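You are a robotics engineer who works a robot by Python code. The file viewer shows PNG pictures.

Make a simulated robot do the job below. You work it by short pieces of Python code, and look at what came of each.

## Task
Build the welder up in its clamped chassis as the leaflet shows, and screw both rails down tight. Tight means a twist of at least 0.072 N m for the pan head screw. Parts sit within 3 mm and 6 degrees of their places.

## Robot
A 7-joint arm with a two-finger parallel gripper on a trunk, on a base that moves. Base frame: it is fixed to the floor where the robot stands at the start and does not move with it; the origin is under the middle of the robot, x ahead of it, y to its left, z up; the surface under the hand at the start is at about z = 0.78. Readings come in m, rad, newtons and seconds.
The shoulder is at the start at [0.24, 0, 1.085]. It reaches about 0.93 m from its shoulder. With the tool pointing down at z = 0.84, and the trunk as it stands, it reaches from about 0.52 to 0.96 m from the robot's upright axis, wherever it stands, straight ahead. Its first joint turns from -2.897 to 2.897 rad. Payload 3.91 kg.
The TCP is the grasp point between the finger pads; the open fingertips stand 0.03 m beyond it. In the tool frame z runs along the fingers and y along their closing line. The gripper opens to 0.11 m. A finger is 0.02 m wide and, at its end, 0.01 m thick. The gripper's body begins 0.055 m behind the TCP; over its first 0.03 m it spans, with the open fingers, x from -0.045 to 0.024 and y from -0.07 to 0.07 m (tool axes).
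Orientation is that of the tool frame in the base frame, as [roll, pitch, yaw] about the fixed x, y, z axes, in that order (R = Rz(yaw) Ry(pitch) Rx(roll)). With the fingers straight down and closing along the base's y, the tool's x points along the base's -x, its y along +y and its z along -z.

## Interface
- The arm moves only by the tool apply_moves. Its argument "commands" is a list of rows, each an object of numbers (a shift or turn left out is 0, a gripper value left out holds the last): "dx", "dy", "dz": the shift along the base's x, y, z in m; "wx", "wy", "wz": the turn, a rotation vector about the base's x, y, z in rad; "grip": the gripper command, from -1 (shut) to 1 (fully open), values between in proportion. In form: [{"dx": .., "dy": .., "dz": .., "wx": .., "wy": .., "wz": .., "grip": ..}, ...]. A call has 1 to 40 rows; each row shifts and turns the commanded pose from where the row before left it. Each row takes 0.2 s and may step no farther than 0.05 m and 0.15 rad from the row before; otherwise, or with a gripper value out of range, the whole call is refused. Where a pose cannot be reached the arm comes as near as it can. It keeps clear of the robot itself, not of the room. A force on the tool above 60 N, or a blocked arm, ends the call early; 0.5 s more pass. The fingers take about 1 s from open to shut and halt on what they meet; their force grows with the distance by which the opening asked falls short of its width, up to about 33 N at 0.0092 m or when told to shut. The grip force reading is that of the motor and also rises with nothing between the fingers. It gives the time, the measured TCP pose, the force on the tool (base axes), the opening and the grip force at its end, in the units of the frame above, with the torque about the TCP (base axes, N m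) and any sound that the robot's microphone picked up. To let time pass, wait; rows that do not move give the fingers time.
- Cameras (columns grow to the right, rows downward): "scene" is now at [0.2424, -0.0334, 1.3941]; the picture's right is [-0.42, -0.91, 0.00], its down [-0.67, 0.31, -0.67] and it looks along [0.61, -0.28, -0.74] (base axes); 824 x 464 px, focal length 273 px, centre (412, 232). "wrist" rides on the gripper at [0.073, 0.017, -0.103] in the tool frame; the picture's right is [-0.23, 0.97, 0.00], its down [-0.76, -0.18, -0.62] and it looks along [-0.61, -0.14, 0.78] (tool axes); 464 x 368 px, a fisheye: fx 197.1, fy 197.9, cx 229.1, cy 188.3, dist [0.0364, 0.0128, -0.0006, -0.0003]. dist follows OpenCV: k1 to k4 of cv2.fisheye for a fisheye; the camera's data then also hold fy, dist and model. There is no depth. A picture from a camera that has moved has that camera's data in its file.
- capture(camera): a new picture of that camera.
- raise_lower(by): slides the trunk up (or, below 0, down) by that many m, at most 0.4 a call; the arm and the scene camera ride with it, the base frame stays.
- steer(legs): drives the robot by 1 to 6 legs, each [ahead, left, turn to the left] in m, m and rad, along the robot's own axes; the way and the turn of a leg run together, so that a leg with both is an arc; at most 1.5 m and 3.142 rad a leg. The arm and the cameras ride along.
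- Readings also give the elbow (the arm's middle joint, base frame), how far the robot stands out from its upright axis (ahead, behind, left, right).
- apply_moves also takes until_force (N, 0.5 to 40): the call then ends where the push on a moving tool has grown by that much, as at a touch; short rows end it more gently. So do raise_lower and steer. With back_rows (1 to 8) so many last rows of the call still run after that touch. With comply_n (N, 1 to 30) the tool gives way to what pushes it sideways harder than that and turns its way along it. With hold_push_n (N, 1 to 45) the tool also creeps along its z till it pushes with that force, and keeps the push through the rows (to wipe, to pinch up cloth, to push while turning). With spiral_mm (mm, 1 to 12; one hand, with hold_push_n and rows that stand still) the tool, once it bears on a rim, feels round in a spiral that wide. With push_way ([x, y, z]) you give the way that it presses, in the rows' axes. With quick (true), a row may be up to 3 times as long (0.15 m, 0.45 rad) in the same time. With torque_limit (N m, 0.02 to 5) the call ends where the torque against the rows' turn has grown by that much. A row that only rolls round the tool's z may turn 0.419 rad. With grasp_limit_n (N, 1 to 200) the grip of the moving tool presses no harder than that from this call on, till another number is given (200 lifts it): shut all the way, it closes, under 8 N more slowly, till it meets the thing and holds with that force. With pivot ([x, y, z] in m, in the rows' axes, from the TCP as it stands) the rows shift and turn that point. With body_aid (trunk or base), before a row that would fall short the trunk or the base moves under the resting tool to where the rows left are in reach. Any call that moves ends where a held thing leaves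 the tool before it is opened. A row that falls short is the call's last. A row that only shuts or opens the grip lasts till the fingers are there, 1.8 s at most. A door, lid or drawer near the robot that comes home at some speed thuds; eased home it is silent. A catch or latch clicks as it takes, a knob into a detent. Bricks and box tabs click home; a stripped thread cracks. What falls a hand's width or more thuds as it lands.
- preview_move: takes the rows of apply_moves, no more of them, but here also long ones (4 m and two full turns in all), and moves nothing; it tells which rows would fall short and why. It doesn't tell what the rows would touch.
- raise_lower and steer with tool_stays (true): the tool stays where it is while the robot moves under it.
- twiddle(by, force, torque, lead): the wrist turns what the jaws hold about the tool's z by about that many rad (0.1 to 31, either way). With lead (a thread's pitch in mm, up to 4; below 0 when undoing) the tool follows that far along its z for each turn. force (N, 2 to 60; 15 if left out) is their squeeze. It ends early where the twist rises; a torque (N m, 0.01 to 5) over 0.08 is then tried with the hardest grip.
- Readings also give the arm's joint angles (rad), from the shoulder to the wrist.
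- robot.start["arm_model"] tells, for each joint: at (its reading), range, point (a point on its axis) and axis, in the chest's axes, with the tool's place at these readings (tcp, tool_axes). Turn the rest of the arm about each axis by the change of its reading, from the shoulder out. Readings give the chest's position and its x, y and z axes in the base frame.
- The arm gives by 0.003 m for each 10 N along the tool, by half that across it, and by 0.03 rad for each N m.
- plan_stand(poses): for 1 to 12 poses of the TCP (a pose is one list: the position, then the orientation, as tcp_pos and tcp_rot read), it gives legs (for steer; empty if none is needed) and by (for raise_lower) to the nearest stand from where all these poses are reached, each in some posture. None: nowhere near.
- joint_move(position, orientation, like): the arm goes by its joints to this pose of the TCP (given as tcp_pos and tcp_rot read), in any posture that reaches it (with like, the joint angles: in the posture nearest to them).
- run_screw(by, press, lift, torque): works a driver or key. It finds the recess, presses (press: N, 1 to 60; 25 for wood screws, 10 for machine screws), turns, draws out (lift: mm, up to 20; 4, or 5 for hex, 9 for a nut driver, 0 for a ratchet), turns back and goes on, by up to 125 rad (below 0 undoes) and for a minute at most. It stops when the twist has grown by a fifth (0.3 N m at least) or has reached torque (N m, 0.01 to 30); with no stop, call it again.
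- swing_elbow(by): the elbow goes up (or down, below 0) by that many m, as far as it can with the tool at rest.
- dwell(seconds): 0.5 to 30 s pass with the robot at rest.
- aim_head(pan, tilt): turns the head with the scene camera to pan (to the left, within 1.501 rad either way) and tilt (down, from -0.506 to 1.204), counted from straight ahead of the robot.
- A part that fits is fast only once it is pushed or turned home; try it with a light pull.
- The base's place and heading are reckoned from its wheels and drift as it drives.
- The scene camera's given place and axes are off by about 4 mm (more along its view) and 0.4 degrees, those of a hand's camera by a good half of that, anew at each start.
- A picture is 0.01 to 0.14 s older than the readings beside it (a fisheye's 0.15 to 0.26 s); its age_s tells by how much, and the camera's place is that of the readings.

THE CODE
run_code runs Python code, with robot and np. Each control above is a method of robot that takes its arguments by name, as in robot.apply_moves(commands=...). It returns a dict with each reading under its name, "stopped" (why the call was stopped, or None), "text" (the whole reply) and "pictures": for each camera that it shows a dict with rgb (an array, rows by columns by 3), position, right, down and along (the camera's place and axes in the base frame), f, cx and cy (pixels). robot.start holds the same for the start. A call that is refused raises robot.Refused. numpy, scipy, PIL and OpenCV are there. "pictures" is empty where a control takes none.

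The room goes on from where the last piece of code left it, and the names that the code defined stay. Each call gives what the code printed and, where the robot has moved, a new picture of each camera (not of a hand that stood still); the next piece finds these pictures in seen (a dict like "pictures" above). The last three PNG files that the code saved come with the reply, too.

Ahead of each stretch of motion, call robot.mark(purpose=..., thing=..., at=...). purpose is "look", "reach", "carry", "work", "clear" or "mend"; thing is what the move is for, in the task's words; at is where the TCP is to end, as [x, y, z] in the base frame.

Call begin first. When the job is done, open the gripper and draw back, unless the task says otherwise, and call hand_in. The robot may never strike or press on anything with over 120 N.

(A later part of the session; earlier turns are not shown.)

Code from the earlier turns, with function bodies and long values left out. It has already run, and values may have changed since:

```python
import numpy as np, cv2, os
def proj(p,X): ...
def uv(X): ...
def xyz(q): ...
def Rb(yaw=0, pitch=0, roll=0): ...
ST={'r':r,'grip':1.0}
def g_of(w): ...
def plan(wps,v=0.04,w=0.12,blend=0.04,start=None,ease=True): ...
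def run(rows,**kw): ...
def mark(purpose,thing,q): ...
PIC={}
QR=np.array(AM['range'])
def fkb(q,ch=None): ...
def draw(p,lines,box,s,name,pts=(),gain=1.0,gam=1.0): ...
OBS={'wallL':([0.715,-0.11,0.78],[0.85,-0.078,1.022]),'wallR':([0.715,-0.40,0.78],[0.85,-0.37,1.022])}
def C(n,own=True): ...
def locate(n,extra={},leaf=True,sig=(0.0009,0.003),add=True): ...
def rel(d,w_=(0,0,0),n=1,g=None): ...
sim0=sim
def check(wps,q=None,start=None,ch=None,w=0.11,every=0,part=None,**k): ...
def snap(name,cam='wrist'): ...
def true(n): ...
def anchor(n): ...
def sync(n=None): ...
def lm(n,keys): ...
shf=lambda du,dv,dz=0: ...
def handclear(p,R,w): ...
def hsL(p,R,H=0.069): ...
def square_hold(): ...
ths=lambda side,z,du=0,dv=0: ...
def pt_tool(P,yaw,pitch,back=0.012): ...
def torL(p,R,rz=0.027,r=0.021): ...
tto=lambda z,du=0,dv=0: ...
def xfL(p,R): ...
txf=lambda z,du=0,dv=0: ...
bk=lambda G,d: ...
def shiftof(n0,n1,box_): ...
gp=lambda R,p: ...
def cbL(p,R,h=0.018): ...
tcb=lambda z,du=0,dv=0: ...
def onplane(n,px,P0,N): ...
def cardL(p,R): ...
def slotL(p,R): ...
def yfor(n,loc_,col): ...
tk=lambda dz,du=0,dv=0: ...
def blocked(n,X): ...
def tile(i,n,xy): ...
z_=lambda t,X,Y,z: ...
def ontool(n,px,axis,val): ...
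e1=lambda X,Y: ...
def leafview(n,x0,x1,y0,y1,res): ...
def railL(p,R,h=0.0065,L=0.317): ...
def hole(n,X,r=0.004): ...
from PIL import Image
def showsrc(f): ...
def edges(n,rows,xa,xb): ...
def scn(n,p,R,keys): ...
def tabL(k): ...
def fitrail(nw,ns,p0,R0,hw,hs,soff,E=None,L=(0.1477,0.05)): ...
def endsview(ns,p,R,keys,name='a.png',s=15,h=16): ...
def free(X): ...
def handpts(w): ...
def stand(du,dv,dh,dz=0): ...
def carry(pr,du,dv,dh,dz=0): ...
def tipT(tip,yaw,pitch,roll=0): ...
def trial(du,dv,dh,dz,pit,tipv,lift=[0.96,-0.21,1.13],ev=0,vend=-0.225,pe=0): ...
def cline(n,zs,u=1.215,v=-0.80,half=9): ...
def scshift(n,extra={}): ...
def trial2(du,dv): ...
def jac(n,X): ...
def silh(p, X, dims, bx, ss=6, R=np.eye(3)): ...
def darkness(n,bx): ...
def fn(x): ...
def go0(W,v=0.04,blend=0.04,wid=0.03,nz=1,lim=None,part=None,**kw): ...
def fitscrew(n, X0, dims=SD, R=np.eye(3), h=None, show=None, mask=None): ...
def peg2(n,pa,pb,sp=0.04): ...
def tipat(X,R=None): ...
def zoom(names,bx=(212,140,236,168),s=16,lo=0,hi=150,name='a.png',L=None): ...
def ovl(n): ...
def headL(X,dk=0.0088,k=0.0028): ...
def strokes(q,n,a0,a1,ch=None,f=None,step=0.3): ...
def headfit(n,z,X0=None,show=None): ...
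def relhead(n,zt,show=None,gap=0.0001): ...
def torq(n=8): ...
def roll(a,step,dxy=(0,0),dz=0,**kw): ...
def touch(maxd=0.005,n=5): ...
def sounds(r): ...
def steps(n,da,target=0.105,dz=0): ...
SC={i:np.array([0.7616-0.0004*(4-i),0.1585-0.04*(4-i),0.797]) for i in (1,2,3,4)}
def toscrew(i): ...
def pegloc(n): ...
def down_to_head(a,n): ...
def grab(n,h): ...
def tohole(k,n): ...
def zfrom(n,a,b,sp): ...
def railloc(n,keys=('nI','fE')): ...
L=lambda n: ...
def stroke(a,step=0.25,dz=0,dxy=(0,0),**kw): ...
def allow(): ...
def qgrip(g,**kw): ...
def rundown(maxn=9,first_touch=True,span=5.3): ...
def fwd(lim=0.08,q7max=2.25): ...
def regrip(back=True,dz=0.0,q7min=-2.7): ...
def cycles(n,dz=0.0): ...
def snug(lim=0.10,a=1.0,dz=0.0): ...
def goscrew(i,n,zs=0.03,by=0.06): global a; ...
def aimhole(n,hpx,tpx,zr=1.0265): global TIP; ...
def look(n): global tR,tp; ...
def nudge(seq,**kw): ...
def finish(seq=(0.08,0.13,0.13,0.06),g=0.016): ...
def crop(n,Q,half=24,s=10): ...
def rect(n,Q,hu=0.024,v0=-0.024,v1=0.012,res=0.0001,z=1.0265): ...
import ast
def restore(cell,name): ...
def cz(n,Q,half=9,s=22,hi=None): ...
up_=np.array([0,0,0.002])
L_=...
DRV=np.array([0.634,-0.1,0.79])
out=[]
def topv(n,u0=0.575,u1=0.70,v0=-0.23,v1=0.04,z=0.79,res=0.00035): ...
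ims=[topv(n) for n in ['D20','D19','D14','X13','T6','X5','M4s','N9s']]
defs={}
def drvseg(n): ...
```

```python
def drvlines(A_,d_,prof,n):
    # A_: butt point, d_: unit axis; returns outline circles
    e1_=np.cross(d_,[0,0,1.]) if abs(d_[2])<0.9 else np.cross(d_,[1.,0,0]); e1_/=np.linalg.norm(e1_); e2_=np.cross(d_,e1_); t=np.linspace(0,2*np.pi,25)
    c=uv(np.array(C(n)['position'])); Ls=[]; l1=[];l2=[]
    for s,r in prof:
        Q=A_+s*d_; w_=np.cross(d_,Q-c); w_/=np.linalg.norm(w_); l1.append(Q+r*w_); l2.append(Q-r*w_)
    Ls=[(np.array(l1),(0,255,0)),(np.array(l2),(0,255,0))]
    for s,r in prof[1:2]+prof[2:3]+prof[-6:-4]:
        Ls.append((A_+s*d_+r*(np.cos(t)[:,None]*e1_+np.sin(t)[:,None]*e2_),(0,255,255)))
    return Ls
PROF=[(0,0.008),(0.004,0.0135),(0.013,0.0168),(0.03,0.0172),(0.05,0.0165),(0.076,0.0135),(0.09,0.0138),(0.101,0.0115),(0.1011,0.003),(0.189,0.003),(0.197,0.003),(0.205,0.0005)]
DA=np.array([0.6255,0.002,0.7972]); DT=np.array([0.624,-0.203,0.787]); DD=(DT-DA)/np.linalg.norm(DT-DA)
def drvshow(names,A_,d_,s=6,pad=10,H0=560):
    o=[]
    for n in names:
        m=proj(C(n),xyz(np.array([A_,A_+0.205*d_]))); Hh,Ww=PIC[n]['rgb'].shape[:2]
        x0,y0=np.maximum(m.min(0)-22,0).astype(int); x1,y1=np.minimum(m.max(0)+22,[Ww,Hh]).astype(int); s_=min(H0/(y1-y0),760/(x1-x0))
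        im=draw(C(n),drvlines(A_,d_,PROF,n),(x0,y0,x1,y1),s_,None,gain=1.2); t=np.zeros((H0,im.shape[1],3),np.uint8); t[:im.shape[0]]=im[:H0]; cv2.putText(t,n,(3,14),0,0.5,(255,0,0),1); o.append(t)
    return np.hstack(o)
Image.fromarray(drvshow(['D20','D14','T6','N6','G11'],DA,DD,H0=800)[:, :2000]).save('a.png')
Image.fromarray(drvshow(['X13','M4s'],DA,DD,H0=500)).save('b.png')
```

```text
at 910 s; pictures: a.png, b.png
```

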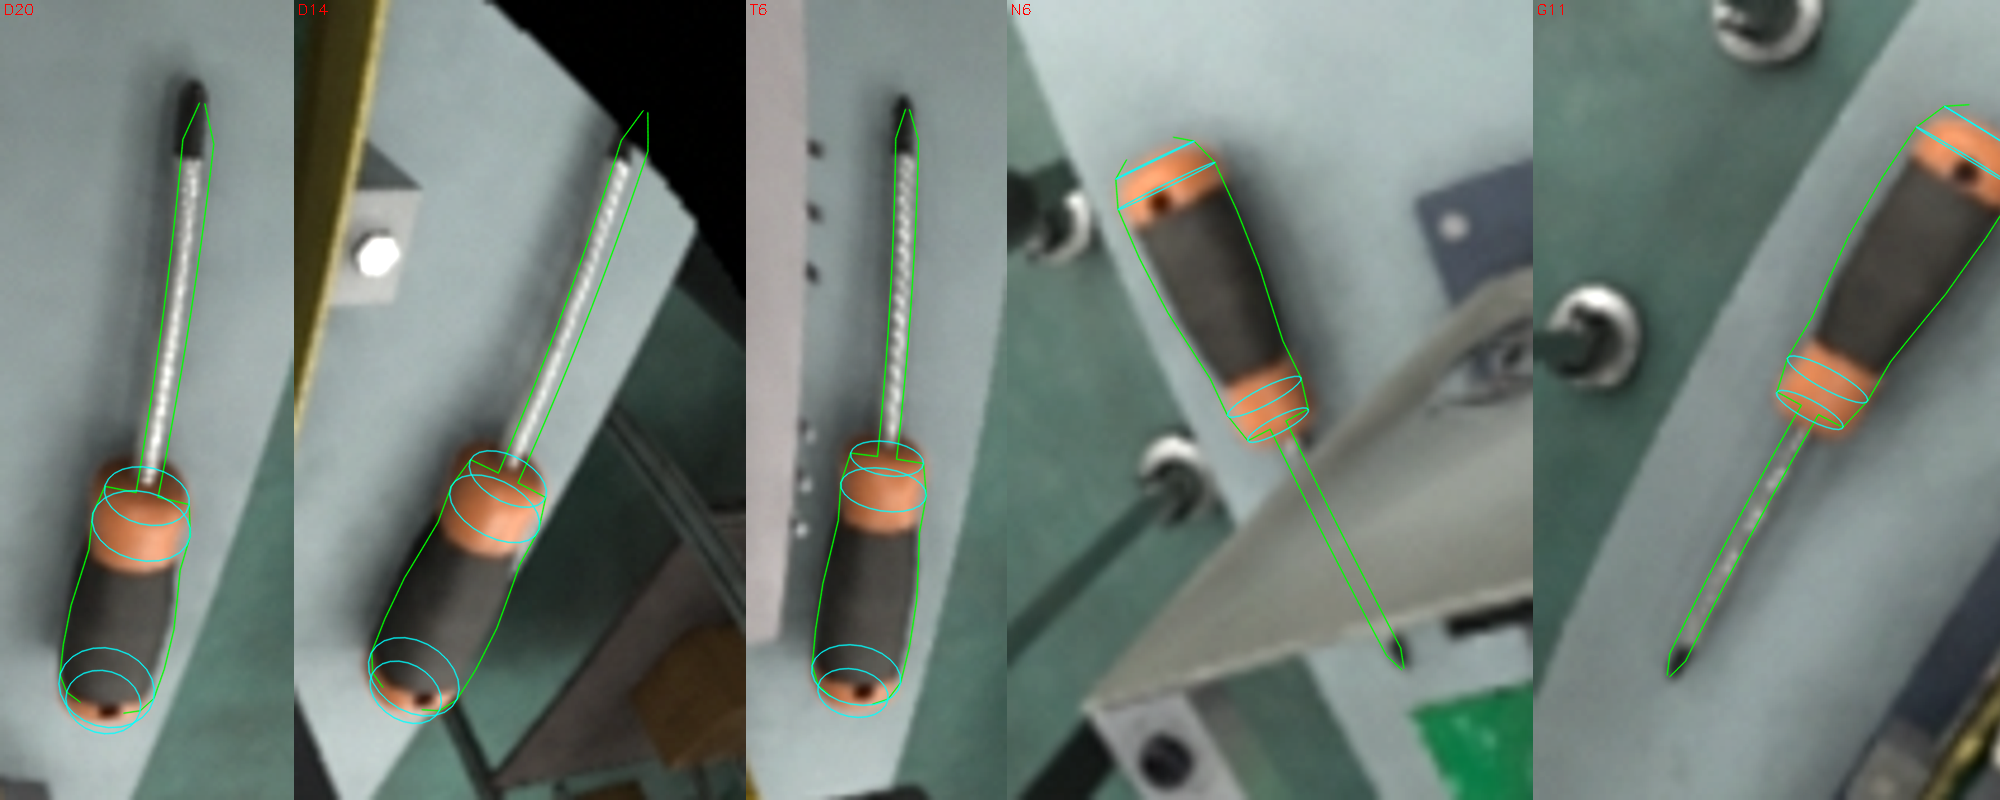

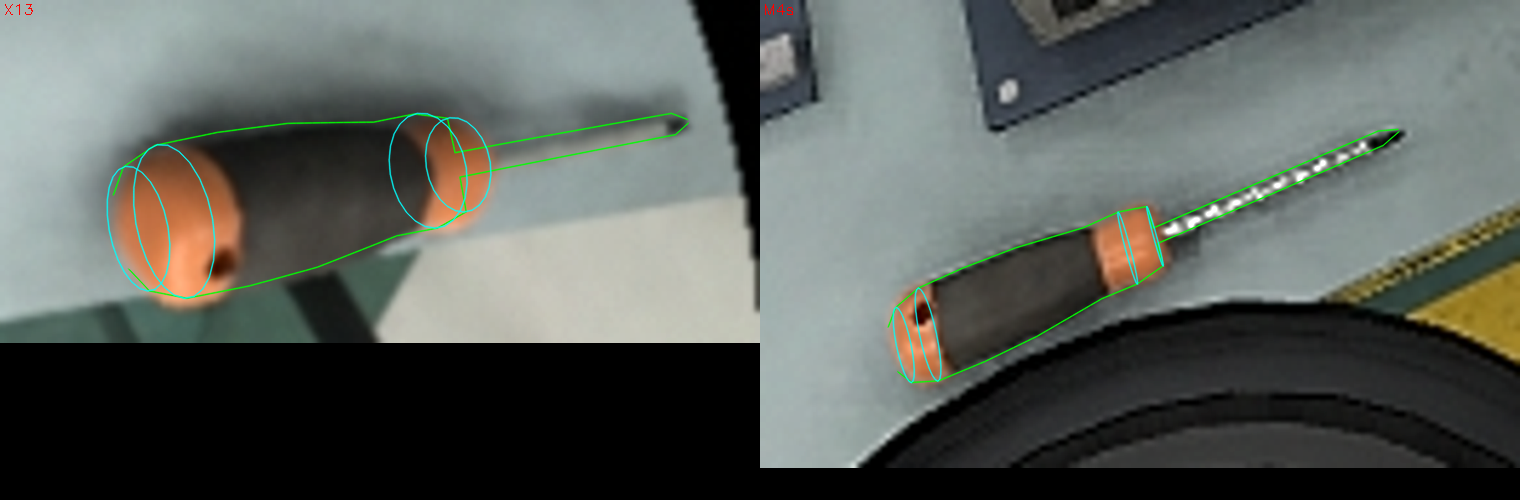

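```python
DA=np.array([0.6255,0.001,0.7968]); DT=np.array([0.6245,-0.205,0.787]); DD=(DT-DA)/np.linalg.norm(DT-DA)
def gpose(th,s_piv=0.031,zp=0.017,dx=0.0):
    Rr=Rb(90,-(90-th)); piv=DA+s_piv*DD
    return piv-Rr@np.array([dx,0,zp]),Rr
for th in (20,22,25,28):
    p_,R_g=gpose(th); H_=handpts(0.05)
    print(th,np.round(p_,4),np.round(R_g[:,2],2),np.round(R_g[:,0],2),{k:round(float((p_+P_@R_g.T)[:,2].min()-0.78),4) for k,P_ in H_.items()})
p_,R_g=gpose(24)
rng=np.random.default_rng(0); sols=[]
for i in range(300):
    q_=rng.uniform(QR[:,0],QR[:,1])
    for it in range(3): o=sim0([(p_,R_g)],q_)[0]; q_=o[0]
    if o[3]<5e-4: sols.append((q_,o[1],o[2],np.min(np.minimum(q_-QR[:,0],QR[:,1]-q_))))
print(len(sols),'shoulder',fkb(ST['r']['joint angles'])[2][1], ST['r']['joint angles'])
sols.sort(key=lambda s:(np.sign(s[0][5]),s[1][1]))
for s in sols[::max(1,len(sols)//40)]: print(np.round(s[0],2),'el',np.round(s[1],2),'wr',np.round(s[2],2),'marg %.2f'%s[3])
```

```text
20 [ 0.6253 -0.014   0.8011] [-0.   -0.94 -0.34] [-0.   -0.34  0.94] {'fing': 0.0015, 'body': -0.0023, 'cam': 0.087}
22 [ 0.6253 -0.0142  0.8017] [-0.   -0.93 -0.37] [-0.   -0.37  0.93] {'fing': 0.0012, 'body': 0.0006, 'cam': 0.0907}
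25 [ 0.6253 -0.0146  0.8025] [-0.   -0.91 -0.42] [-0.   -0.42  0.91] {'fing': 0.0008, 'body': 0.005, 'cam': 0.0962}
28 [ 0.6253 -0.015   0.8033] [-0.   -0.88 -0.47] [-0.   -0.47  0.88] {'fing': 0.0004, 'body': 0.0094, 'cam': 0.1014}
105 shoulder [ 0.3897 -0.1354  1.1621] [0.935, 1.836, -1.475, 1.965, -1.299, 1.567, -0.255]
[-0.02  1.46 -2.26  1.9   1.72 -2.01  0.48] el [ 0.74 -0.09  1.1 ] wr [0.63 0.17 0.89] marg 0.00
[-0.02  1.46 -2.26  1.9   1.72 -2.01  0.48] el [ 0.74 -0.09  1.1 ] wr [0.63 0.17 0.89] marg 0.00
[-0.07  1.51 -2.31  1.9   1.77 -1.93  0.46] el [ 0.74 -0.08  1.12] wr [0.63 0.17 0.89] marg 0.07
[-0.1   1.54 -2.33  1.9   1.79 -1.9   0.46] el [ 0.74 -0.07  1.13] wr [0.63 0.17 0.89] marg 0.11
[-0.26  1.69 -2.5   1.9   1.94 -1.68  0.39] el [ 0.73 -0.02  1.18] wr [0.63 0.17 0.89] marg 0.06
[-0.33  1.73 -2.57  1.9   1.99 -1.62  0.36] el [0.72 0.   1.19] wr [0.63 0.17 0.89] marg 0.00
[-2.28  0.52  1.76  1.9  -1.72 -2.01 -1.59] el [0.3  0.02 0.85] wr [0.63 0.17 0.89] marg 0.00
[-2.28  0.52  1.76  1.9  -1.72 -2.01 -1.59] el [0.3  0.02 0.85] wr [0.63 0.17 0.89] marg 0.00
[ 0.87 -0.52 -1.38  1.9  -1.72 -2.01 -1.59] el [0.3  0.02 0.85] wr [0.63 0.17 0.89] marg 0.00
[ 0.87 -0.52 -1.38  1.9  -1.72 -2.01 -1.59] el [0.3  0.02 0.85] wr [0.63 0.17 0.89] marg 0.00
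[ 0.87 -0.52 -1.38  1.9  -1.72 -2.01 -1.59] el [0.3  0.02 0.85] wr [0.63 0.17 0.89] marg 0.00
[-2.19  0.73  1.85  1.9  -1.86 -1.8  -1.54] el [0.28 0.07 0.89] wr [0.63 0.17 0.89] marg 0.21
[-2.12  0.9   1.92  1.9  -1.98 -1.63 -1.48] el [0.27 0.11 0.93] wr [0.63 0.17 0.89] marg 0.37
[ 1.06 -0.98 -1.18  1.9  -2.04 -1.55 -1.45] el [0.27 0.13 0.95] wr [0.63 0.17 0.89] marg 0.17
[ 1.11 -1.08 -1.13  1.9  -2.11 -1.46 -1.4 ] el [0.28 0.15 0.98] wr [0.63 0.17 0.89] marg 0.08
[ 1.15 -1.14 -1.09  1.9  -2.17 -1.4  -1.36] el [0.28 0.17 1.  ] wr [0.63 0.17 0.89] marg 0.01
[ 1.15 -1.15 -1.09  1.9  -2.18 -1.39 -1.35] el [0.28 0.17 1.  ] wr [0.63 0.17 0.89] marg 0.00
[ 1.15 -1.15 -1.09  1.9  -2.18 -1.39 -1.35] el [0.28 0.17 1.  ] wr [0.63 0.17 0.89] marg 0.00
[ 1.15 -1.15 -1.09  1.9  -2.18 -1.39 -1.35] el [0.28 0.17 1.  ] wr [0.63 0.17 0.89] marg 0.00
[-1.89  1.31  2.15  1.9  -2.35 -1.25 -1.23] el [0.31 0.2  1.05] wr [0.63 0.17 0.89] marg 0.41
[-1.86  1.36  2.18  1.9  -2.4  -1.21 -1.19] el [0.31 0.2  1.07] wr [0.63 0.17 0.89] marg 0.38
[-1.82  1.41  2.22  1.9  -2.46 -1.17 -1.13] el [0.32 0.21 1.08] wr [0.63 0.17 0.89] marg 0.34
[-1.59  1.65  2.45  1.9  -2.86 -1.01 -0.8 ] el [0.4  0.23 1.16] wr [0.63 0.17 0.89] marg 0.00
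[-0.02  1.46 -2.26  1.9  -1.42  2.01 -2.66] el [ 0.74 -0.09  1.1 ] wr [0.63 0.17 0.89] marg 0.00
[-0.02  1.46 -2.26  1.9  -1.42  2.01 -2.66] el [ 0.74 -0.09  1.1 ] wr [0.63 0.17 0.89] marg 0.00
[-0.02  1.46 -2.26  1.9  -1.42  2.01 -2.66] el [ 0.74 -0.09  1.1 ] wr [0.63 0.17 0.89] marg 0.00
[-0.02  1.46 -2.26  1.9  -1.42  2.01 -2.66] el [ 0.74 -0.09  1.1 ] wr [0.63 0.17 0.89] marg 0.00
[-0.02  1.46 -2.26  1.9  -1.42  2.01 -2.66] el [ 0.74 -0.09  1.1 ] wr [0.63 0.17 0.89] marg 0.00
[-0.07  1.52 -2.31  1.9  -1.37  1.93 -2.68] el [ 0.74 -0.08  1.12] wr [0.63 0.17 0.89] marg 0.08
[-0.24  1.67 -2.48  1.9  -1.22  1.71 -2.74] el [ 0.73 -0.02  1.17] wr [0.63 0.17 0.89] marg 0.08
[-0.33  1.73 -2.57  1.9  -1.15  1.62 -2.78] el [0.72 0.   1.19] wr [0.63 0.17 0.89] marg 0.00
[-2.28  0.52  1.76  1.9   1.42  2.01  1.55] el [0.3  0.02 0.85] wr [0.63 0.17 0.89] marg 0.00
[-2.28  0.52  1.76  1.9   1.42  2.01  1.55] el [0.3  0.02 0.85] wr [0.63 0.17 0.89] marg 0.00
[ 0.87 -0.52 -1.38  1.9   1.42  2.01  1.55] el [0.3  0.02 0.85] wr [0.63 0.17 0.89] marg 0.00
[ 0.87 -0.52 -1.38  1.9   1.42  2.01  1.55] el [0.3  0.02 0.85] wr [0.63 0.17 0.89] marg 0.00
[ 0.87 -0.52 -1.38  1.9   1.42  2.01  1.55] el [0.3  0.02 0.85] wr [0.63 0.17 0.89] marg 0.00
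[-2.22  0.67  1.82  1.9   1.32  1.86  1.58] el [0.28 0.06 0.88] wr [0.63 0.17 0.89] marg 0.15
[ 0.94 -0.72 -1.3   1.9   1.29  1.81  1.59] el [0.28 0.07 0.89] wr [0.63 0.17 0.89] marg 0.20
[-2.19  0.73  1.85  1.9   1.28  1.8   1.6 ] el [0.28 0.07 0.89] wr [0.63 0.17 0.89] marg 0.21
[-2.17  0.79  1.87  1.9   1.24  1.74  1.62] el [0.27 0.09 0.9 ] wr [0.63 0.17 0.89] marg 0.27
[-2.1   0.94  1.94  1.9   1.14  1.59  1.67] el [0.27 0.12 0.94] wr [0.63 0.17 0.89] marg 0.41
[-2.06  1.01  1.98  1.9   1.08  1.52  1.71] el [0.27 0.14 0.96] wr [0.63 0.17 0.89] marg 0.49
[ 1.15 -1.15 -1.09  1.9   0.96  1.39  1.79] el [0.28 0.17 1.  ] wr [0.63 0.17 0.89] marg 0.00
[ 1.15 -1.15 -1.09  1.9   0.96  1.39  1.79] el [0.28 0.17 1.  ] wr [0.63 0.17 0.89] marg 0.00
[ 1.15 -1.15 -1.09  1.9   0.96  1.39  1.79] el [0.28 0.17 1.  ] wr [0.63 0.17 0.89] marg 0.00
[ 1.15 -1.15 -1.09  1.9   0.96  1.39  1.79] el [0.28 0.17 1.  ] wr [0.63 0.17 0.89] marg 0.00
[ 1.15 -1.15 -1.09  1.9   0.96  1.39  1.79] el [0.28 0.17 1.  ] wr [0.63 0.17 0.89] marg 0.00
[-1.75  1.5   2.3   1.9   0.55  1.1   2.11] el [0.35 0.22 1.11] wr [0.63 0.17 0.89] marg 0.27
[-1.48  1.73  2.57  1.9   0.1   0.99  2.5 ] el [0.44 0.22 1.19] wr [0.63 0.17 0.89] marg 0.00
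[-1.48  1.73  2.57  1.9   0.1   0.99  2.5 ] el [0.44 0.22 1.19] wr [0.63 0.17 0.89] marg 0.00
[-1.48  1.73  2.57  1.9   0.1   0.99  2.5 ] el [0.44 0.22 1.19] wr [0.63 0.17 0.89] marg 0.00
[-1.55  1.68  2.49  1.9   0.22  1.    2.4 ] el [0.41 0.23 1.17] wr [0.63 0.17 0.89] marg 0.07
[-1.57  1.67  2.47  1.9   0.25  1.01  2.37] el [0.41 0.23 1.17] wr [0.63 0.17 0.89] marg 0.09
at 910 s; pictures: none, as the robot has not moved
```

```python
anchor('N9'); ST['grip']=g_of(0.016)
OB_=dict(OBS); OBS['strip']=([0.745,0.02,0.78],[0.83,0.33,0.79]); OBS.pop('drv',None)
tp,tR=ST['cmd']
for th in (26,30,35):
    Gp=gpose(th,dx=-0.002); zt=Gp[1][:,2]
    pre=(Gp[0]-0.075*zt+[0,0,0.02],Gp[1],g_of(0.052))
    W=[(tp+[0,0,0.035],tR),(np.array([0.76,0.03,1.10]),Rb(-25),g_of(0.03)),(np.array([0.66,0.07,1.0]),Rb(50,-25),g_of(0.05)),pre,Gp]
    print('th',th); qe,pe=check(W,w=0.052,every=4,blend=0.06)
    print(np.round(np.minimum(qe-QR[:,0],QR[:,1]-qe),2))
```

```text
th 26
0 [ 0.8355 -0.0935  1.0746] [ 0.93  1.85 -1.44  1.95 -1.28  1.6  -0.25] el [ 0.629 -0.387  1.265] err 0.0000 {'fing': 0.009}
4 [ 0.8198 -0.0679  1.0937] [ 0.88  1.81 -1.36  1.97 -1.27  1.67 -0.56] el [ 0.642 -0.378  1.256] err 0.0000 {'fing': 0.035}
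8 [ 0.7883 -0.0165  1.0976] [ 0.78  1.81 -1.33  2.03 -1.26  1.68 -0.87] el [ 0.664 -0.352  1.255] err 0.0000 {}
12 [0.7601 0.0189 1.0904] [ 0.71  1.79 -1.32  2.09 -1.26  1.67 -1.21] el [ 0.681 -0.331  1.249] err 0.0000 {}
16 [0.7286 0.0421 1.0681] [ 0.61  1.76 -1.38  2.08 -1.18  1.71 -1.58] el [ 0.702 -0.302  1.237] err 0.0000 {}
20 [0.6932 0.0566 1.0328] [ 0.5   1.75 -1.49  2.08 -1.13  1.73 -1.94] el [ 0.72  -0.268  1.228] err 0.0000 {}
24 [0.6616 0.0647 0.986 ] [ 0.37  1.73 -1.64  2.09 -1.14  1.73 -2.3 ] el [ 0.736 -0.226  1.217] err 0.0000 {}
28 [0.6426 0.0609 0.9284] [ 0.08  1.77 -1.95  1.98 -1.12  1.82 -2.51] el [ 0.747 -0.126  1.22 ] err 0.0000 {}
32 [0.6261 0.0346 0.8469] [-0.22  1.7  -2.31  1.88 -1.18  1.84 -2.73] el [ 0.733 -0.024  1.184] err 0.0000 {}
35 [ 0.6253 -0.0156  0.8046] [-0.16  1.64 -2.41  1.93 -1.29  1.76 -2.71] el [ 0.741 -0.047  1.161] err 0.0000 {'fing': 0.004, 'body': 0.01}
rows 36 min {'up': 0.076, 'fore': 0.073, 'wrist': 0.071, 'fing': 0.004, 'body': 0.01, 'cam': 0.101} maxerr 0.0000 qend [-0.16  1.64 -2.41  1.93 -1.29  1.76 -2.71] el [ 0.741 -0.047  1.161]
[2.7  0.52 0.15 0.64 1.57 0.25 0.29]
th 30
0 [ 0.8355 -0.0935  1.0745] [ 0.93  1.85 -1.44  1.95 -1.28  1.6  -0.25] el [ 0.629 -0.387  1.264] err 0.0000 {'fing': 0.009}
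4 [ 0.8202 -0.0685  1.0936] [ 0.88  1.81 -1.36  1.97 -1.27  1.67 -0.55] el [ 0.641 -0.378  1.256] err 0.0000 {'fing': 0.035}
8 [ 0.7889 -0.0173  1.0976] [ 0.78  1.81 -1.33  2.03 -1.26  1.68 -0.86] el [ 0.664 -0.352  1.255] err 0.0000 {}
12 [0.7611 0.018  1.0909] [ 0.71  1.79 -1.32  2.09 -1.26  1.67 -1.2 ] el [ 0.681 -0.332  1.25 ] err 0.0000 {}
16 [0.73   0.0413 1.0693] [ 0.61  1.76 -1.38  2.08 -1.18  1.7  -1.56] el [ 0.701 -0.303  1.237] err 0.0000 {}
20 [0.6952 0.0559 1.0349] [ 0.5   1.75 -1.48  2.08 -1.13  1.72 -1.92] el [ 0.719 -0.27   1.228] err 0.0000 {}
24 [0.6629 0.0641 0.989 ] [ 0.38  1.73 -1.63  2.09 -1.14  1.73 -2.28] el [ 0.735 -0.23   1.217] err 0.0000 {}
28 [0.6431 0.0596 0.933 ] [ 0.12  1.77 -1.91  2.01 -1.13  1.8  -2.5 ] el [ 0.747 -0.138  1.221] err 0.0000 {}
32 [0.6261 0.0319 0.8508] [-0.18  1.71 -2.28  1.93 -1.21  1.81 -2.72] el [ 0.737 -0.04   1.191] err 0.0000 {}
35 [ 0.6253 -0.0162  0.8056] [-0.12  1.66 -2.38  1.97 -1.33  1.73 -2.71] el [ 0.744 -0.062  1.167] err 0.0000 {'fing': 0.003, 'body': 0.016}
rows 36 min {'up': 0.08, 'fore': 0.067, 'wrist': 0.085, 'fing': 0.003, 'body': 0.016, 'cam': 0.108} maxerr 0.0000 qend [-0.12  1.66 -2.38  1.97 -1.33  1.73 -2.71] el [ 0.744 -0.062  1.167]
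[2.74 0.51 0.18 0.59 1.54 0.28 0.3 ]
th 35
0 [ 0.8355 -0.0935  1.0748] [ 0.93  1.85 -1.44  1.95 -1.28  1.6  -0.25] el [ 0.629 -0.387  1.265] err 0.0000 {'fing': 0.009}
4 [ 0.8196 -0.0675  1.0938] [ 0.88  1.81 -1.36  1.97 -1.27  1.67 -0.56] el [ 0.642 -0.377  1.256] err 0.0000 {'fing': 0.035}
8 [ 0.7879 -0.0159  1.0976] [ 0.78  1.81 -1.33  2.03 -1.26  1.68 -0.87] el [ 0.665 -0.352  1.255] err 0.0000 {}
12 [0.7595 0.0195 1.0901] [ 0.7   1.79 -1.32  2.09 -1.26  1.67 -1.22] el [ 0.682 -0.331  1.249] err 0.0000 {}
16 [0.7276 0.0425 1.0673] [ 0.6   1.76 -1.38  2.08 -1.18  1.71 -1.59] el [ 0.703 -0.301  1.236] err 0.0000 {}
20 [0.6917 0.0571 1.0312] [ 0.49  1.74 -1.49  2.08 -1.13  1.73 -1.95] el [ 0.721 -0.267  1.227] err 0.0000 {}
24 [0.6598 0.0633 0.9833] [ 0.37  1.73 -1.65  2.09 -1.14  1.74 -2.3 ] el [ 0.736 -0.224  1.216] err 0.0000 {}
28 [0.6393 0.0546 0.9222] [ 0.1   1.77 -1.95  2.03 -1.17  1.79 -2.54] el [ 0.747 -0.133  1.219] err 0.0000 {}
32 [0.6253 0.0163 0.841 ] [-0.11  1.72 -2.27  2.01 -1.28  1.74 -2.71] el [ 0.743 -0.064  1.193] err 0.0000 {'fing': 0.037}
34 [ 0.6253 -0.0172  0.8067] [-0.06  1.67 -2.35  2.03 -1.38  1.69 -2.7 ] el [ 0.747 -0.082  1.173] err 0.0000 {'fing': 0.003, 'body': 0.023}
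rows 35 min {'up': 0.085, 'fore': 0.059, 'wrist': 0.101, 'fing': 0.003, 'body': 0.023, 'cam': 0.116} maxerr 0.0000 qend [-0.06  1.67 -2.35  2.03 -1.38  1.69 -2.7 ] el [ 0.747 -0.082  1.173]
[2.8  0.5  0.22 0.54 1.48 0.32 0.3 ]
at 910 s; pictures: none, as the robot has not moved
```

```python
TH_=27; Gp=gpose(TH_,dx=-0.002); zt=Gp[1][:,2]
pre=(Gp[0]-0.062*zt+[0,0,0.004],Gp[1],g_of(0.052))
W=[(tp+[0,0,0.035],tR),(np.array([0.76,0.03,1.10]),Rb(-25),g_of(0.03)),(np.array([0.66,0.075,0.99]),Rb(55,-30),g_of(0.05)),(pre[0]-0.025*zt+[0,0,0.02],Rb(88,-(88-TH_)),g_of(0.052)),pre]
rows,_=plan(W,0.04,0.13,0.06,start=ST['cmd']); print(len(rows))
pv=robot.preview_move(commands=rows[:40]); print(pv['text'])
check(W,w=0.052,blend=0.06)
```

```text
32
every row is in reach
rows 34 min {'up': 0.106, 'fore': 0.112, 'wrist': 0.107, 'fing': 0.009, 'body': 0.043, 'cam': 0.135} maxerr 0.0000 qend [-0.25  1.69 -2.33  1.86 -1.18  1.81 -2.74] el [ 0.73  -0.015  1.182]
at 910 s; pictures: scene, wrist
```

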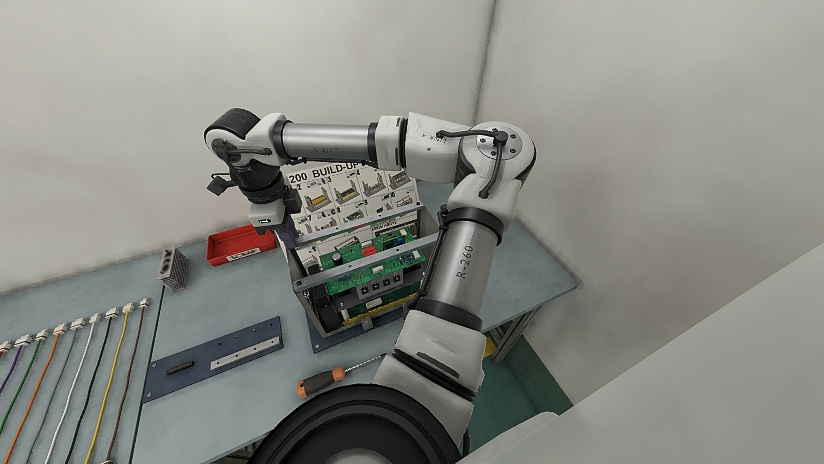

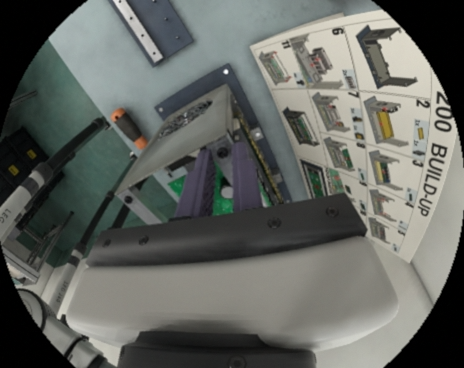

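```python
mark("reach","screwdriver",Gp[0])
r=go0(W,wid=0.052,blend=0.06,nz=2,lim=dict(fing=0.0))
sync('V1'); snap('V1s','scene')
try: locate('V1',add=False)
except Exception as e: print(e)
print(true('V1')[0],ST['cmd'][0])
Image.fromarray(drvshow(['V1','V1s'],DA,DD,H0=700)).save('a.png')
```

```text
rows 34 min {'up': 0.106, 'fore': 0.112, 'wrist': 0.107, 'fing': 0.009, 'body': 0.043, 'cam': 0.135} maxerr 0.0000 qend [-0.25  1.69 -2.33  1.86 -1.18  1.81 -2.74] el [ 0.73  -0.015  1.182]
t 917.8 tcp [0.6239 0.0431 0.8369] ypr [ 91.84 -63.83   1.81] F [-0.5 -0.5  0.2] T [ 0.02 -0.01  0.01] w 0.052 ff 0.1 stop None
   q [-0.173, 1.595, -2.236, 1.854, -1.255, 1.934, -2.712] elbow [ 0.7384 -0.0414  1.1508] trunk [-0.677, 0.005]
   >> mean force: [-0.26, -0.09, -0.37]
   >> joints allow a turn about the tool's z of: [5.76, -0.175]
   >> stops so far: 1
V1 leaf 8 rms 0.27 {}
   tool [0.6256 0.0428 0.8365] [ 92.06 -63.52   1.74] corr mm [-0.8  3.9 -1.9] deg [0.2  0.06 0.1 ] ('true-aim mm', array([ 0.2,  3.3, -0.4]), array([-0.54,  0.77,  0.51]))
[0.6256 0.0428 0.8365] [0.6253 0.0395 0.837 ]
at 918 s; pictures: scene, wrist, a.png
```

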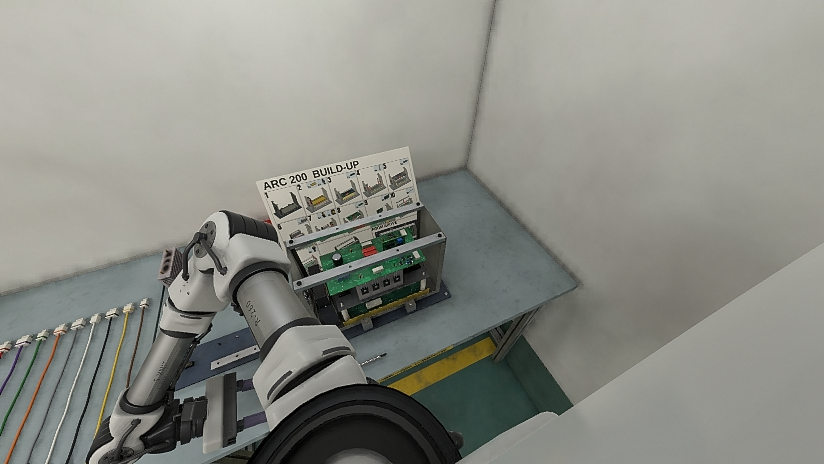

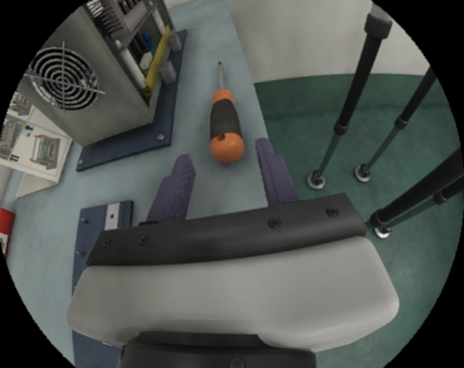

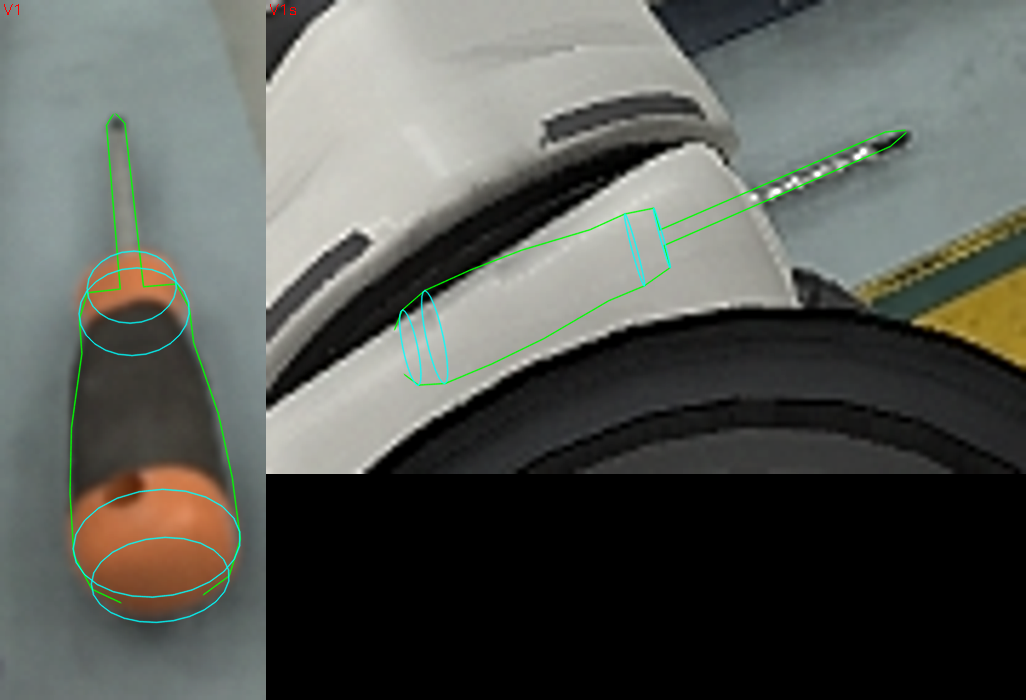

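```python
anchor('V1')
Gp=gpose(TH_,s_piv=0.033,dx=-0.002)
W=[(Gp[0]-0.02*zt+[0,0,0.001],Gp[1],g_of(0.048)),(Gp[0],Gp[1],g_of(0.044))]
rows,path=plan(W,0.012,0.05,0.01,start=ST['cmd'])
r=run(rows+[dict(dx=0.0)],until_force=4.0); ST['cmd']=None if r['stopped'] else path[-1]
sync('V2')
try: locate('V2',add=False)
except Exception as e: print(e)
tp,tR=true('V2'); print(tp,Gp[0],'butt in tool',tR.T@(DA-tp),'axis',tR.T@DD)
Image.fromarray(drvshow(['V2'],DA,DD,H0=700)).save('a.png')
```

```text
t 921.2 tcp [ 0.6234 -0.0164  0.8032] ypr [ 89.89 -63.2    0.15] F [-0.3  0.2 -0.7] T [ 0.02  0.02 -0.03] w 0.0444 ff 0.1 stop None
   q [-0.072, 1.571, -2.337, 1.944, -1.367, 1.85, -2.686] elbow [ 0.7442 -0.0772  1.1409] trunk [-0.677, 0.005]
   >> joints allow a turn about the tool's z of: [5.76, -0.349]
   >> stops so far: 1
V2 leaf 1 rms 0.09 {}
   tool [ 0.6247 -0.0164  0.8033] [ 90.39 -63.     0.57] corr mm [-1.7  3.  -2.2] deg [ 0.11  0.17 -0.05] ('true-aim mm', array([-0.7,  1.3, -1.4]), array([ 0.  ,  0.26, -0.11]))
[ 0.6247 -0.0164  0.8033] [ 0.6253 -0.0177  0.8047] butt in tool [-0.0137 -0.0008 -0.0126] axis [0.4111 0.0026 0.9116]
at 921 s; pictures: scene, wrist, a.png
```

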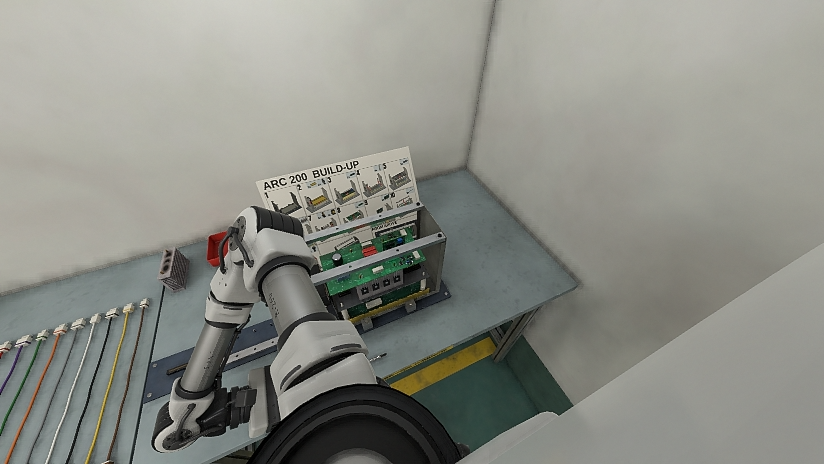

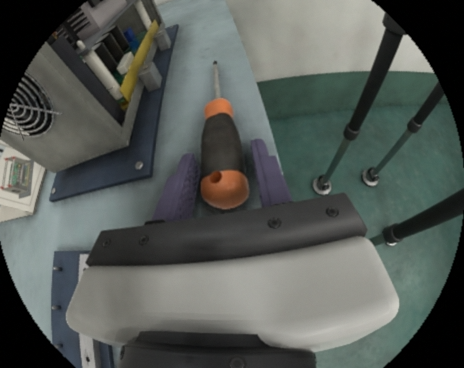

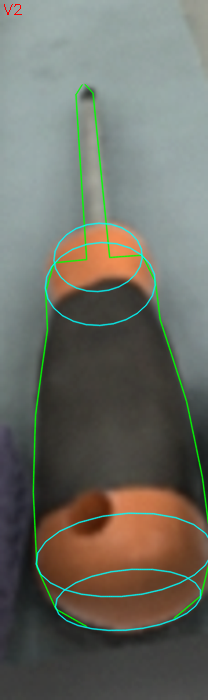

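```python
r=qgrip(-1,grasp_limit_n=2.0); print(r['grip_width'],r['finger_force'],r['contact_force'],r['time'])
mark("carry","screwdriver",Gp[0]+[0,-0.019,0.064])
r=run(rel([0,-0.001,0.006])+rel([0,-0.005,0.024],n=2)+rel([0,0,0],n=2))
sync('V3')
try: locate('V3',add=False)
except Exception as e: print(e)
tp,tR=true('V3'); print(tp)
Image.fromarray(np.hstack([zoom(['V2','V3'],bx=(170,30,280,220),s=4,hi=None)])).save('a.png')
```

```text
0.0336 1.8 [0.4, 1.2, 0.5] 923.6
t 925.0 tcp [ 0.6242 -0.0241  0.8349] ypr [ 89.95 -63.08   0.09] F [-0.3  0.3 -0.9] T [-0.02  0.02 -0.02] w 0.0235 ff 0.1 stop stopped in row 5: the held thing left the tool; the commanded pose is now the measured one
   q [-0.044, 1.653, -2.307, 2.028, -1.319, 1.857, -2.679] elbow [ 0.7522 -0.0876  1.1657] trunk [-0.679, 0.003]
   >> mean force: [-0.2, 0.01, 0.91]
   >> joints allow a turn about the tool's z of: [5.76, -0.349]
   >> stops so far: 1
   >> stopped in row 5: the held thing left the tool; the commanded pose is now the measured one
operands could not be broadcast together with shapes (0,) (3,) 
[ 0.6252 -0.0206  0.8199]
at 925 s; pictures: scene, wrist, a.png
```

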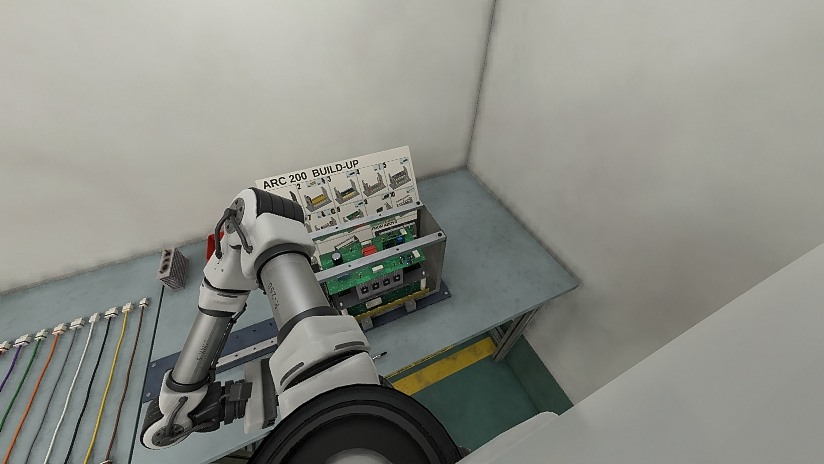

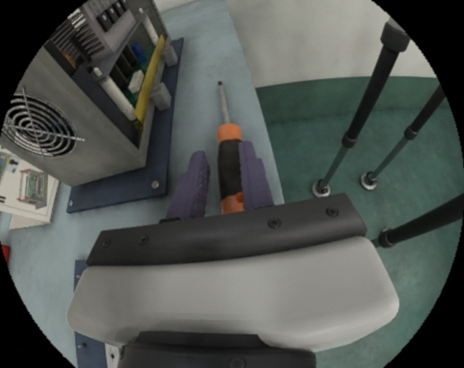

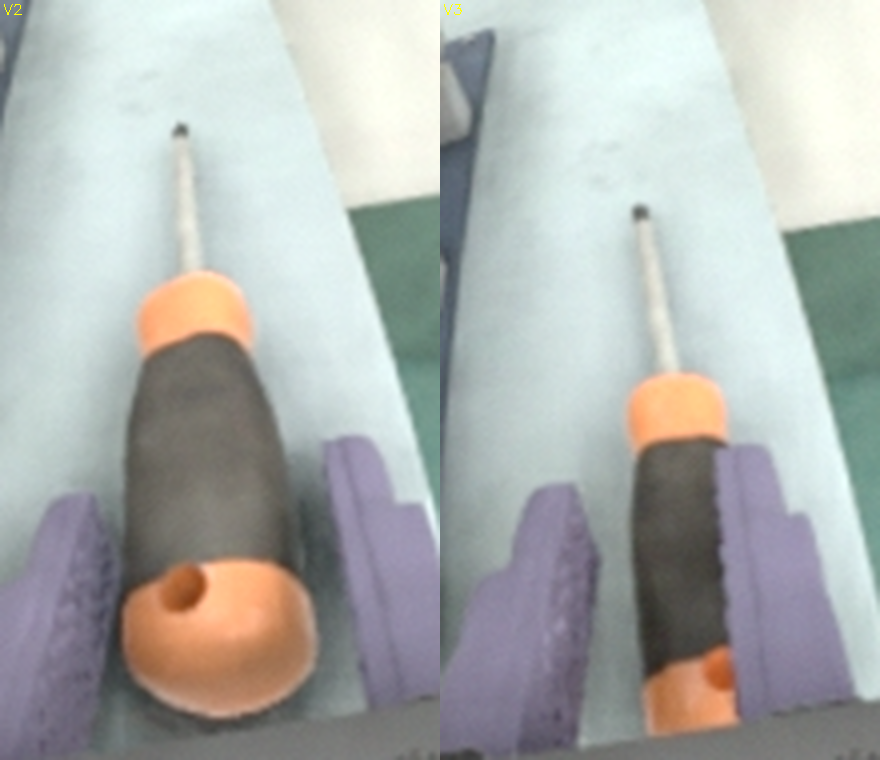

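```python
ST['cmd']=None
sync('V4'); snap('V4s','scene'); print(ST['r']['time'],ST['r']['grip_width'],ST['r']['tcp_pos'])
try: locate('V4',add=False)
except Exception as e: print(e)
print(true('V4')[0])
Image.fromarray(np.hstack([zoom(['V3','V4'],bx=(170,30,290,230),s=4,hi=None)])).save('a.png')
Image.fromarray(drvshow(['V4','V4s'],DA,DD,H0=700)).save('b.png')
```

```text
925.0 0.0235 [0.6185, -0.1019, 0.8361]
V4 leaf 4 rms 0.34 {}
   tool [ 0.6252 -0.0227  0.8347] [ 90.05 -62.89   0.02] corr mm [-1.4  3.1 -1.6] deg [ 0.08  0.05 -0.02] 
[ 0.6252 -0.0227  0.8347]
at 926 s; pictures: a.png, b.png
```

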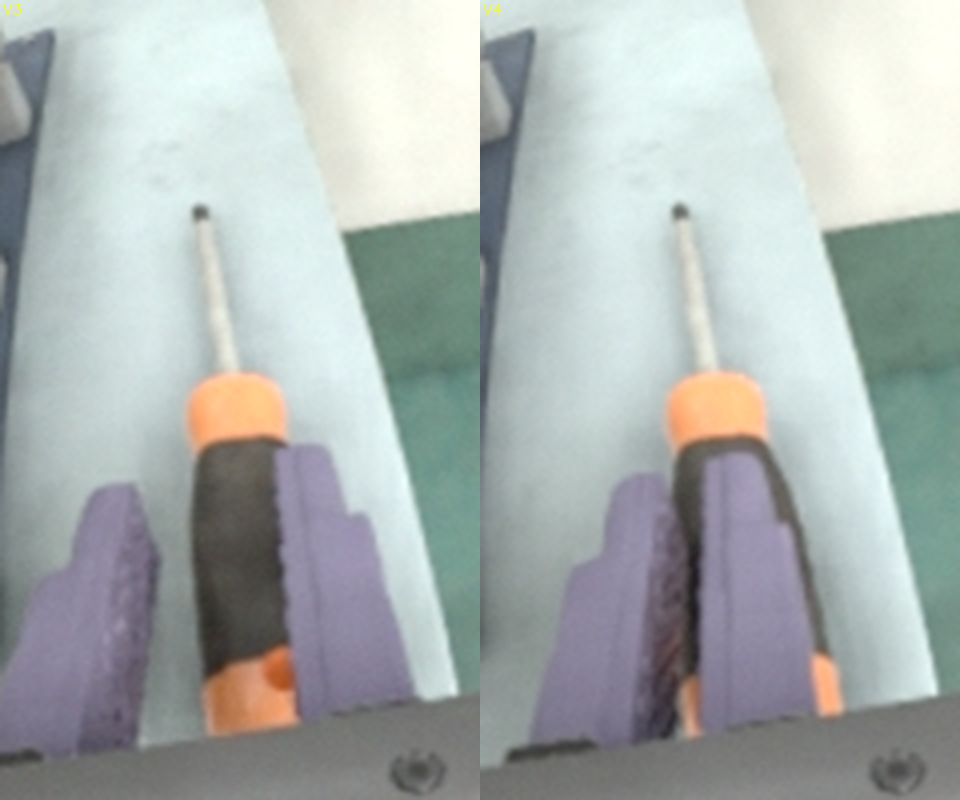

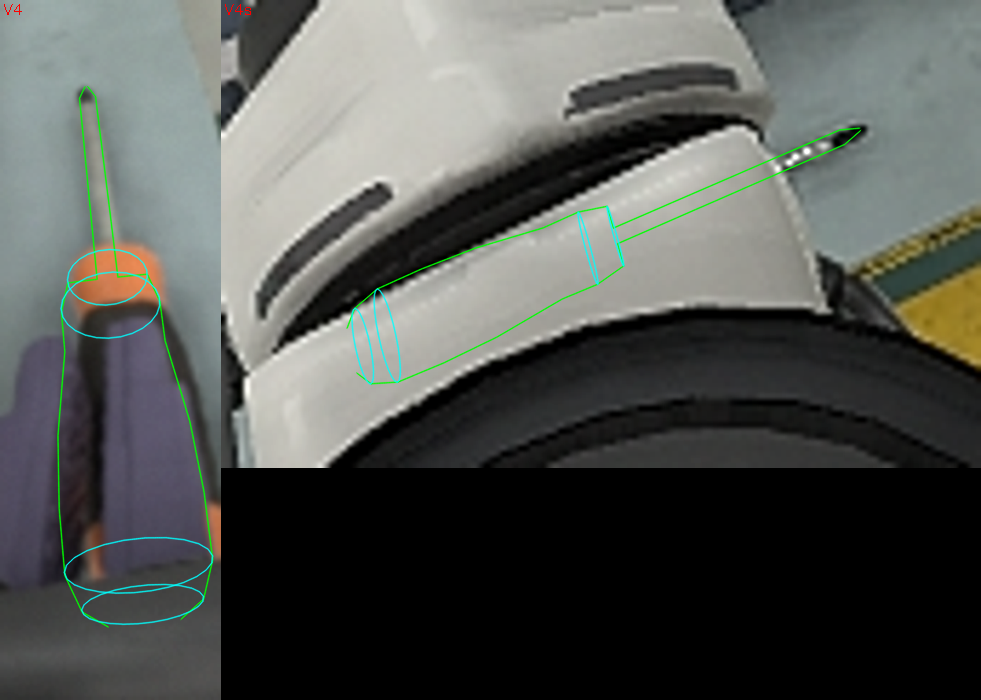

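```python
DA0=DA.copy(); DT0=DT.copy()
PIC['V3']['position']=PIC['V4']['position']; PIC['V3']['dpose']=PIC['V4']['dpose']
DA=np.array([0.617,-0.001,0.7968]); DT=np.array([0.6243,-0.206,0.787]); DD=(DT-DA)/np.linalg.norm(DT-DA)
Image.fromarray(np.hstack([draw(C(n),drvlines(DA,DD,PROF,n),(190,70,280,225),6,None,gain=1.2) for n in ('V3','V4')])).save('a.png')
```

```text
at 926 s; pictures: a.png
```

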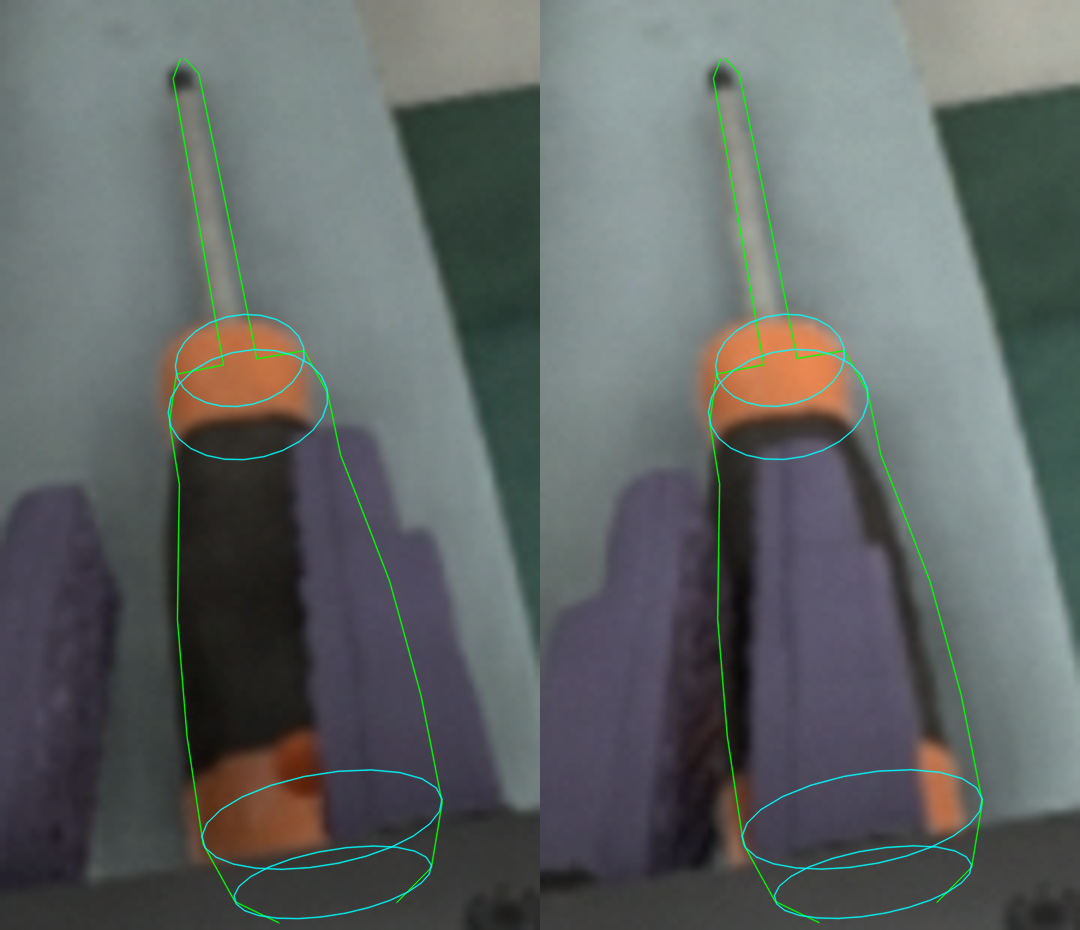

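```python
DA=np.array([0.6195,0.0,0.7968]); DT=np.array([0.6255,-0.205,0.787]); DD=(DT-DA)/np.linalg.norm(DT-DA)
anchor('V4'); ST['grip']=-1.0
def gpose(th,s_piv=0.031,zp=0.017,dx=0.0):
    Rr=Rb(90+np.degrees(np.arctan2(DD[0],-DD[1])),-(90-th)); piv=DA+s_piv*DD
    return piv-Rr@np.array([dx,0,zp]),Rr
Gp=gpose(TH_,s_piv=0.034,dx=-0.002); print(Gp[0],Gp[1][:,2],DD)
mark("mend","screwdriver",Gp[0])
tp,tR=ST['cmd']
r=run(rel([Gp[0][0]-tp[0],0.003,0.003],n=4,g=g_of(0.05))+[dict(dx=0.0)]*1,grasp_limit_n=200)
ST['cmd']=(tp+[Gp[0][0]-tp[0],0.003,0.003],tR)
if r['grip_width']>0.047:
    rows,path=plan([(Gp[0]+[0,0,0.0005],Gp[1],g_of(0.048))],0.008,0.05,0.01,start=ST['cmd'])
    r=run(rows+[dict(dx=0.0)],until_force=4.0); ST['cmd']=None if r['stopped'] else path[-1]
sync('V5')
try: locate('V5',add=False)
except Exception as e: print(e)
tp,tR=true('V5'); print(tp,Gp[0],'butt in tool',tR.T@(DA-tp),'axis',tR.T@DD)
Image.fromarray(draw(C('V5'),drvlines(DA,DD,PROF,'V5'),(170,50,290,225),5,None,gain=1.2)).save('a.png')
```

```text
[ 0.6201 -0.0197  0.8047] [ 0.0261 -0.8906 -0.454 ] [ 0.0292 -0.9984 -0.0477]
t 927.3 tcp [ 0.618  -0.0218  0.8373] ypr [ 89.95 -63.08  -0.03] F [-0.2 -0.2 -0.4] T [-0.02 -0.01  0.  ] w 0.0503 ff 0.1 stop None
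   q [-0.049, 1.655, -2.299, 2.039, -1.306, 1.859, -2.662] elbow [ 0.7459 -0.0836  1.1677] trunk [-0.679, 0.003]
   >> joints allow a turn about the tool's z of: [5.76, -0.349]
   >> stops so far: 1
t 928.7 tcp [ 0.6188 -0.0204  0.8284] ypr [ 90.12 -63.2   -0.44] F [-0.2 -0.7 -0.4] T [-0.01 -0.   -0.03] w 0.0346 ff 0.1 stop stopped in row 4: the force on the tool changed by as much as was asked; the commanded pose now lies on the row's line, as far along as the tool got
   q [-0.061, 1.634, -2.314, 2.021, -1.326, 1.854, -2.663] elbow [ 0.7501 -0.0805  1.1606] trunk [-0.675, 0.007]
   >> joints allow a turn about the tool's z of: [5.76, -0.349]
   >> stops so far: 1
   >> stopped in row 4: the force on the tool changed by as much as was asked; the commanded pose now lies on the row's line, as far along as the tool got
V5 leaf 3 rms 0.40 {}
   tool [ 0.6199 -0.0201  0.8286] [ 90.22 -63.03  -0.42] corr mm [-1.   3.1 -1.2] deg [ 0.05 -0.04  0.02] 
[ 0.6199 -0.0201  0.8286] [ 0.6201 -0.0197  0.8047] butt in tool [-0.0374  0.0003 -0.0035] axis [ 0.4103 -0.0187  0.9118]
at 929 s; pictures: scene, wrist, a.png
```

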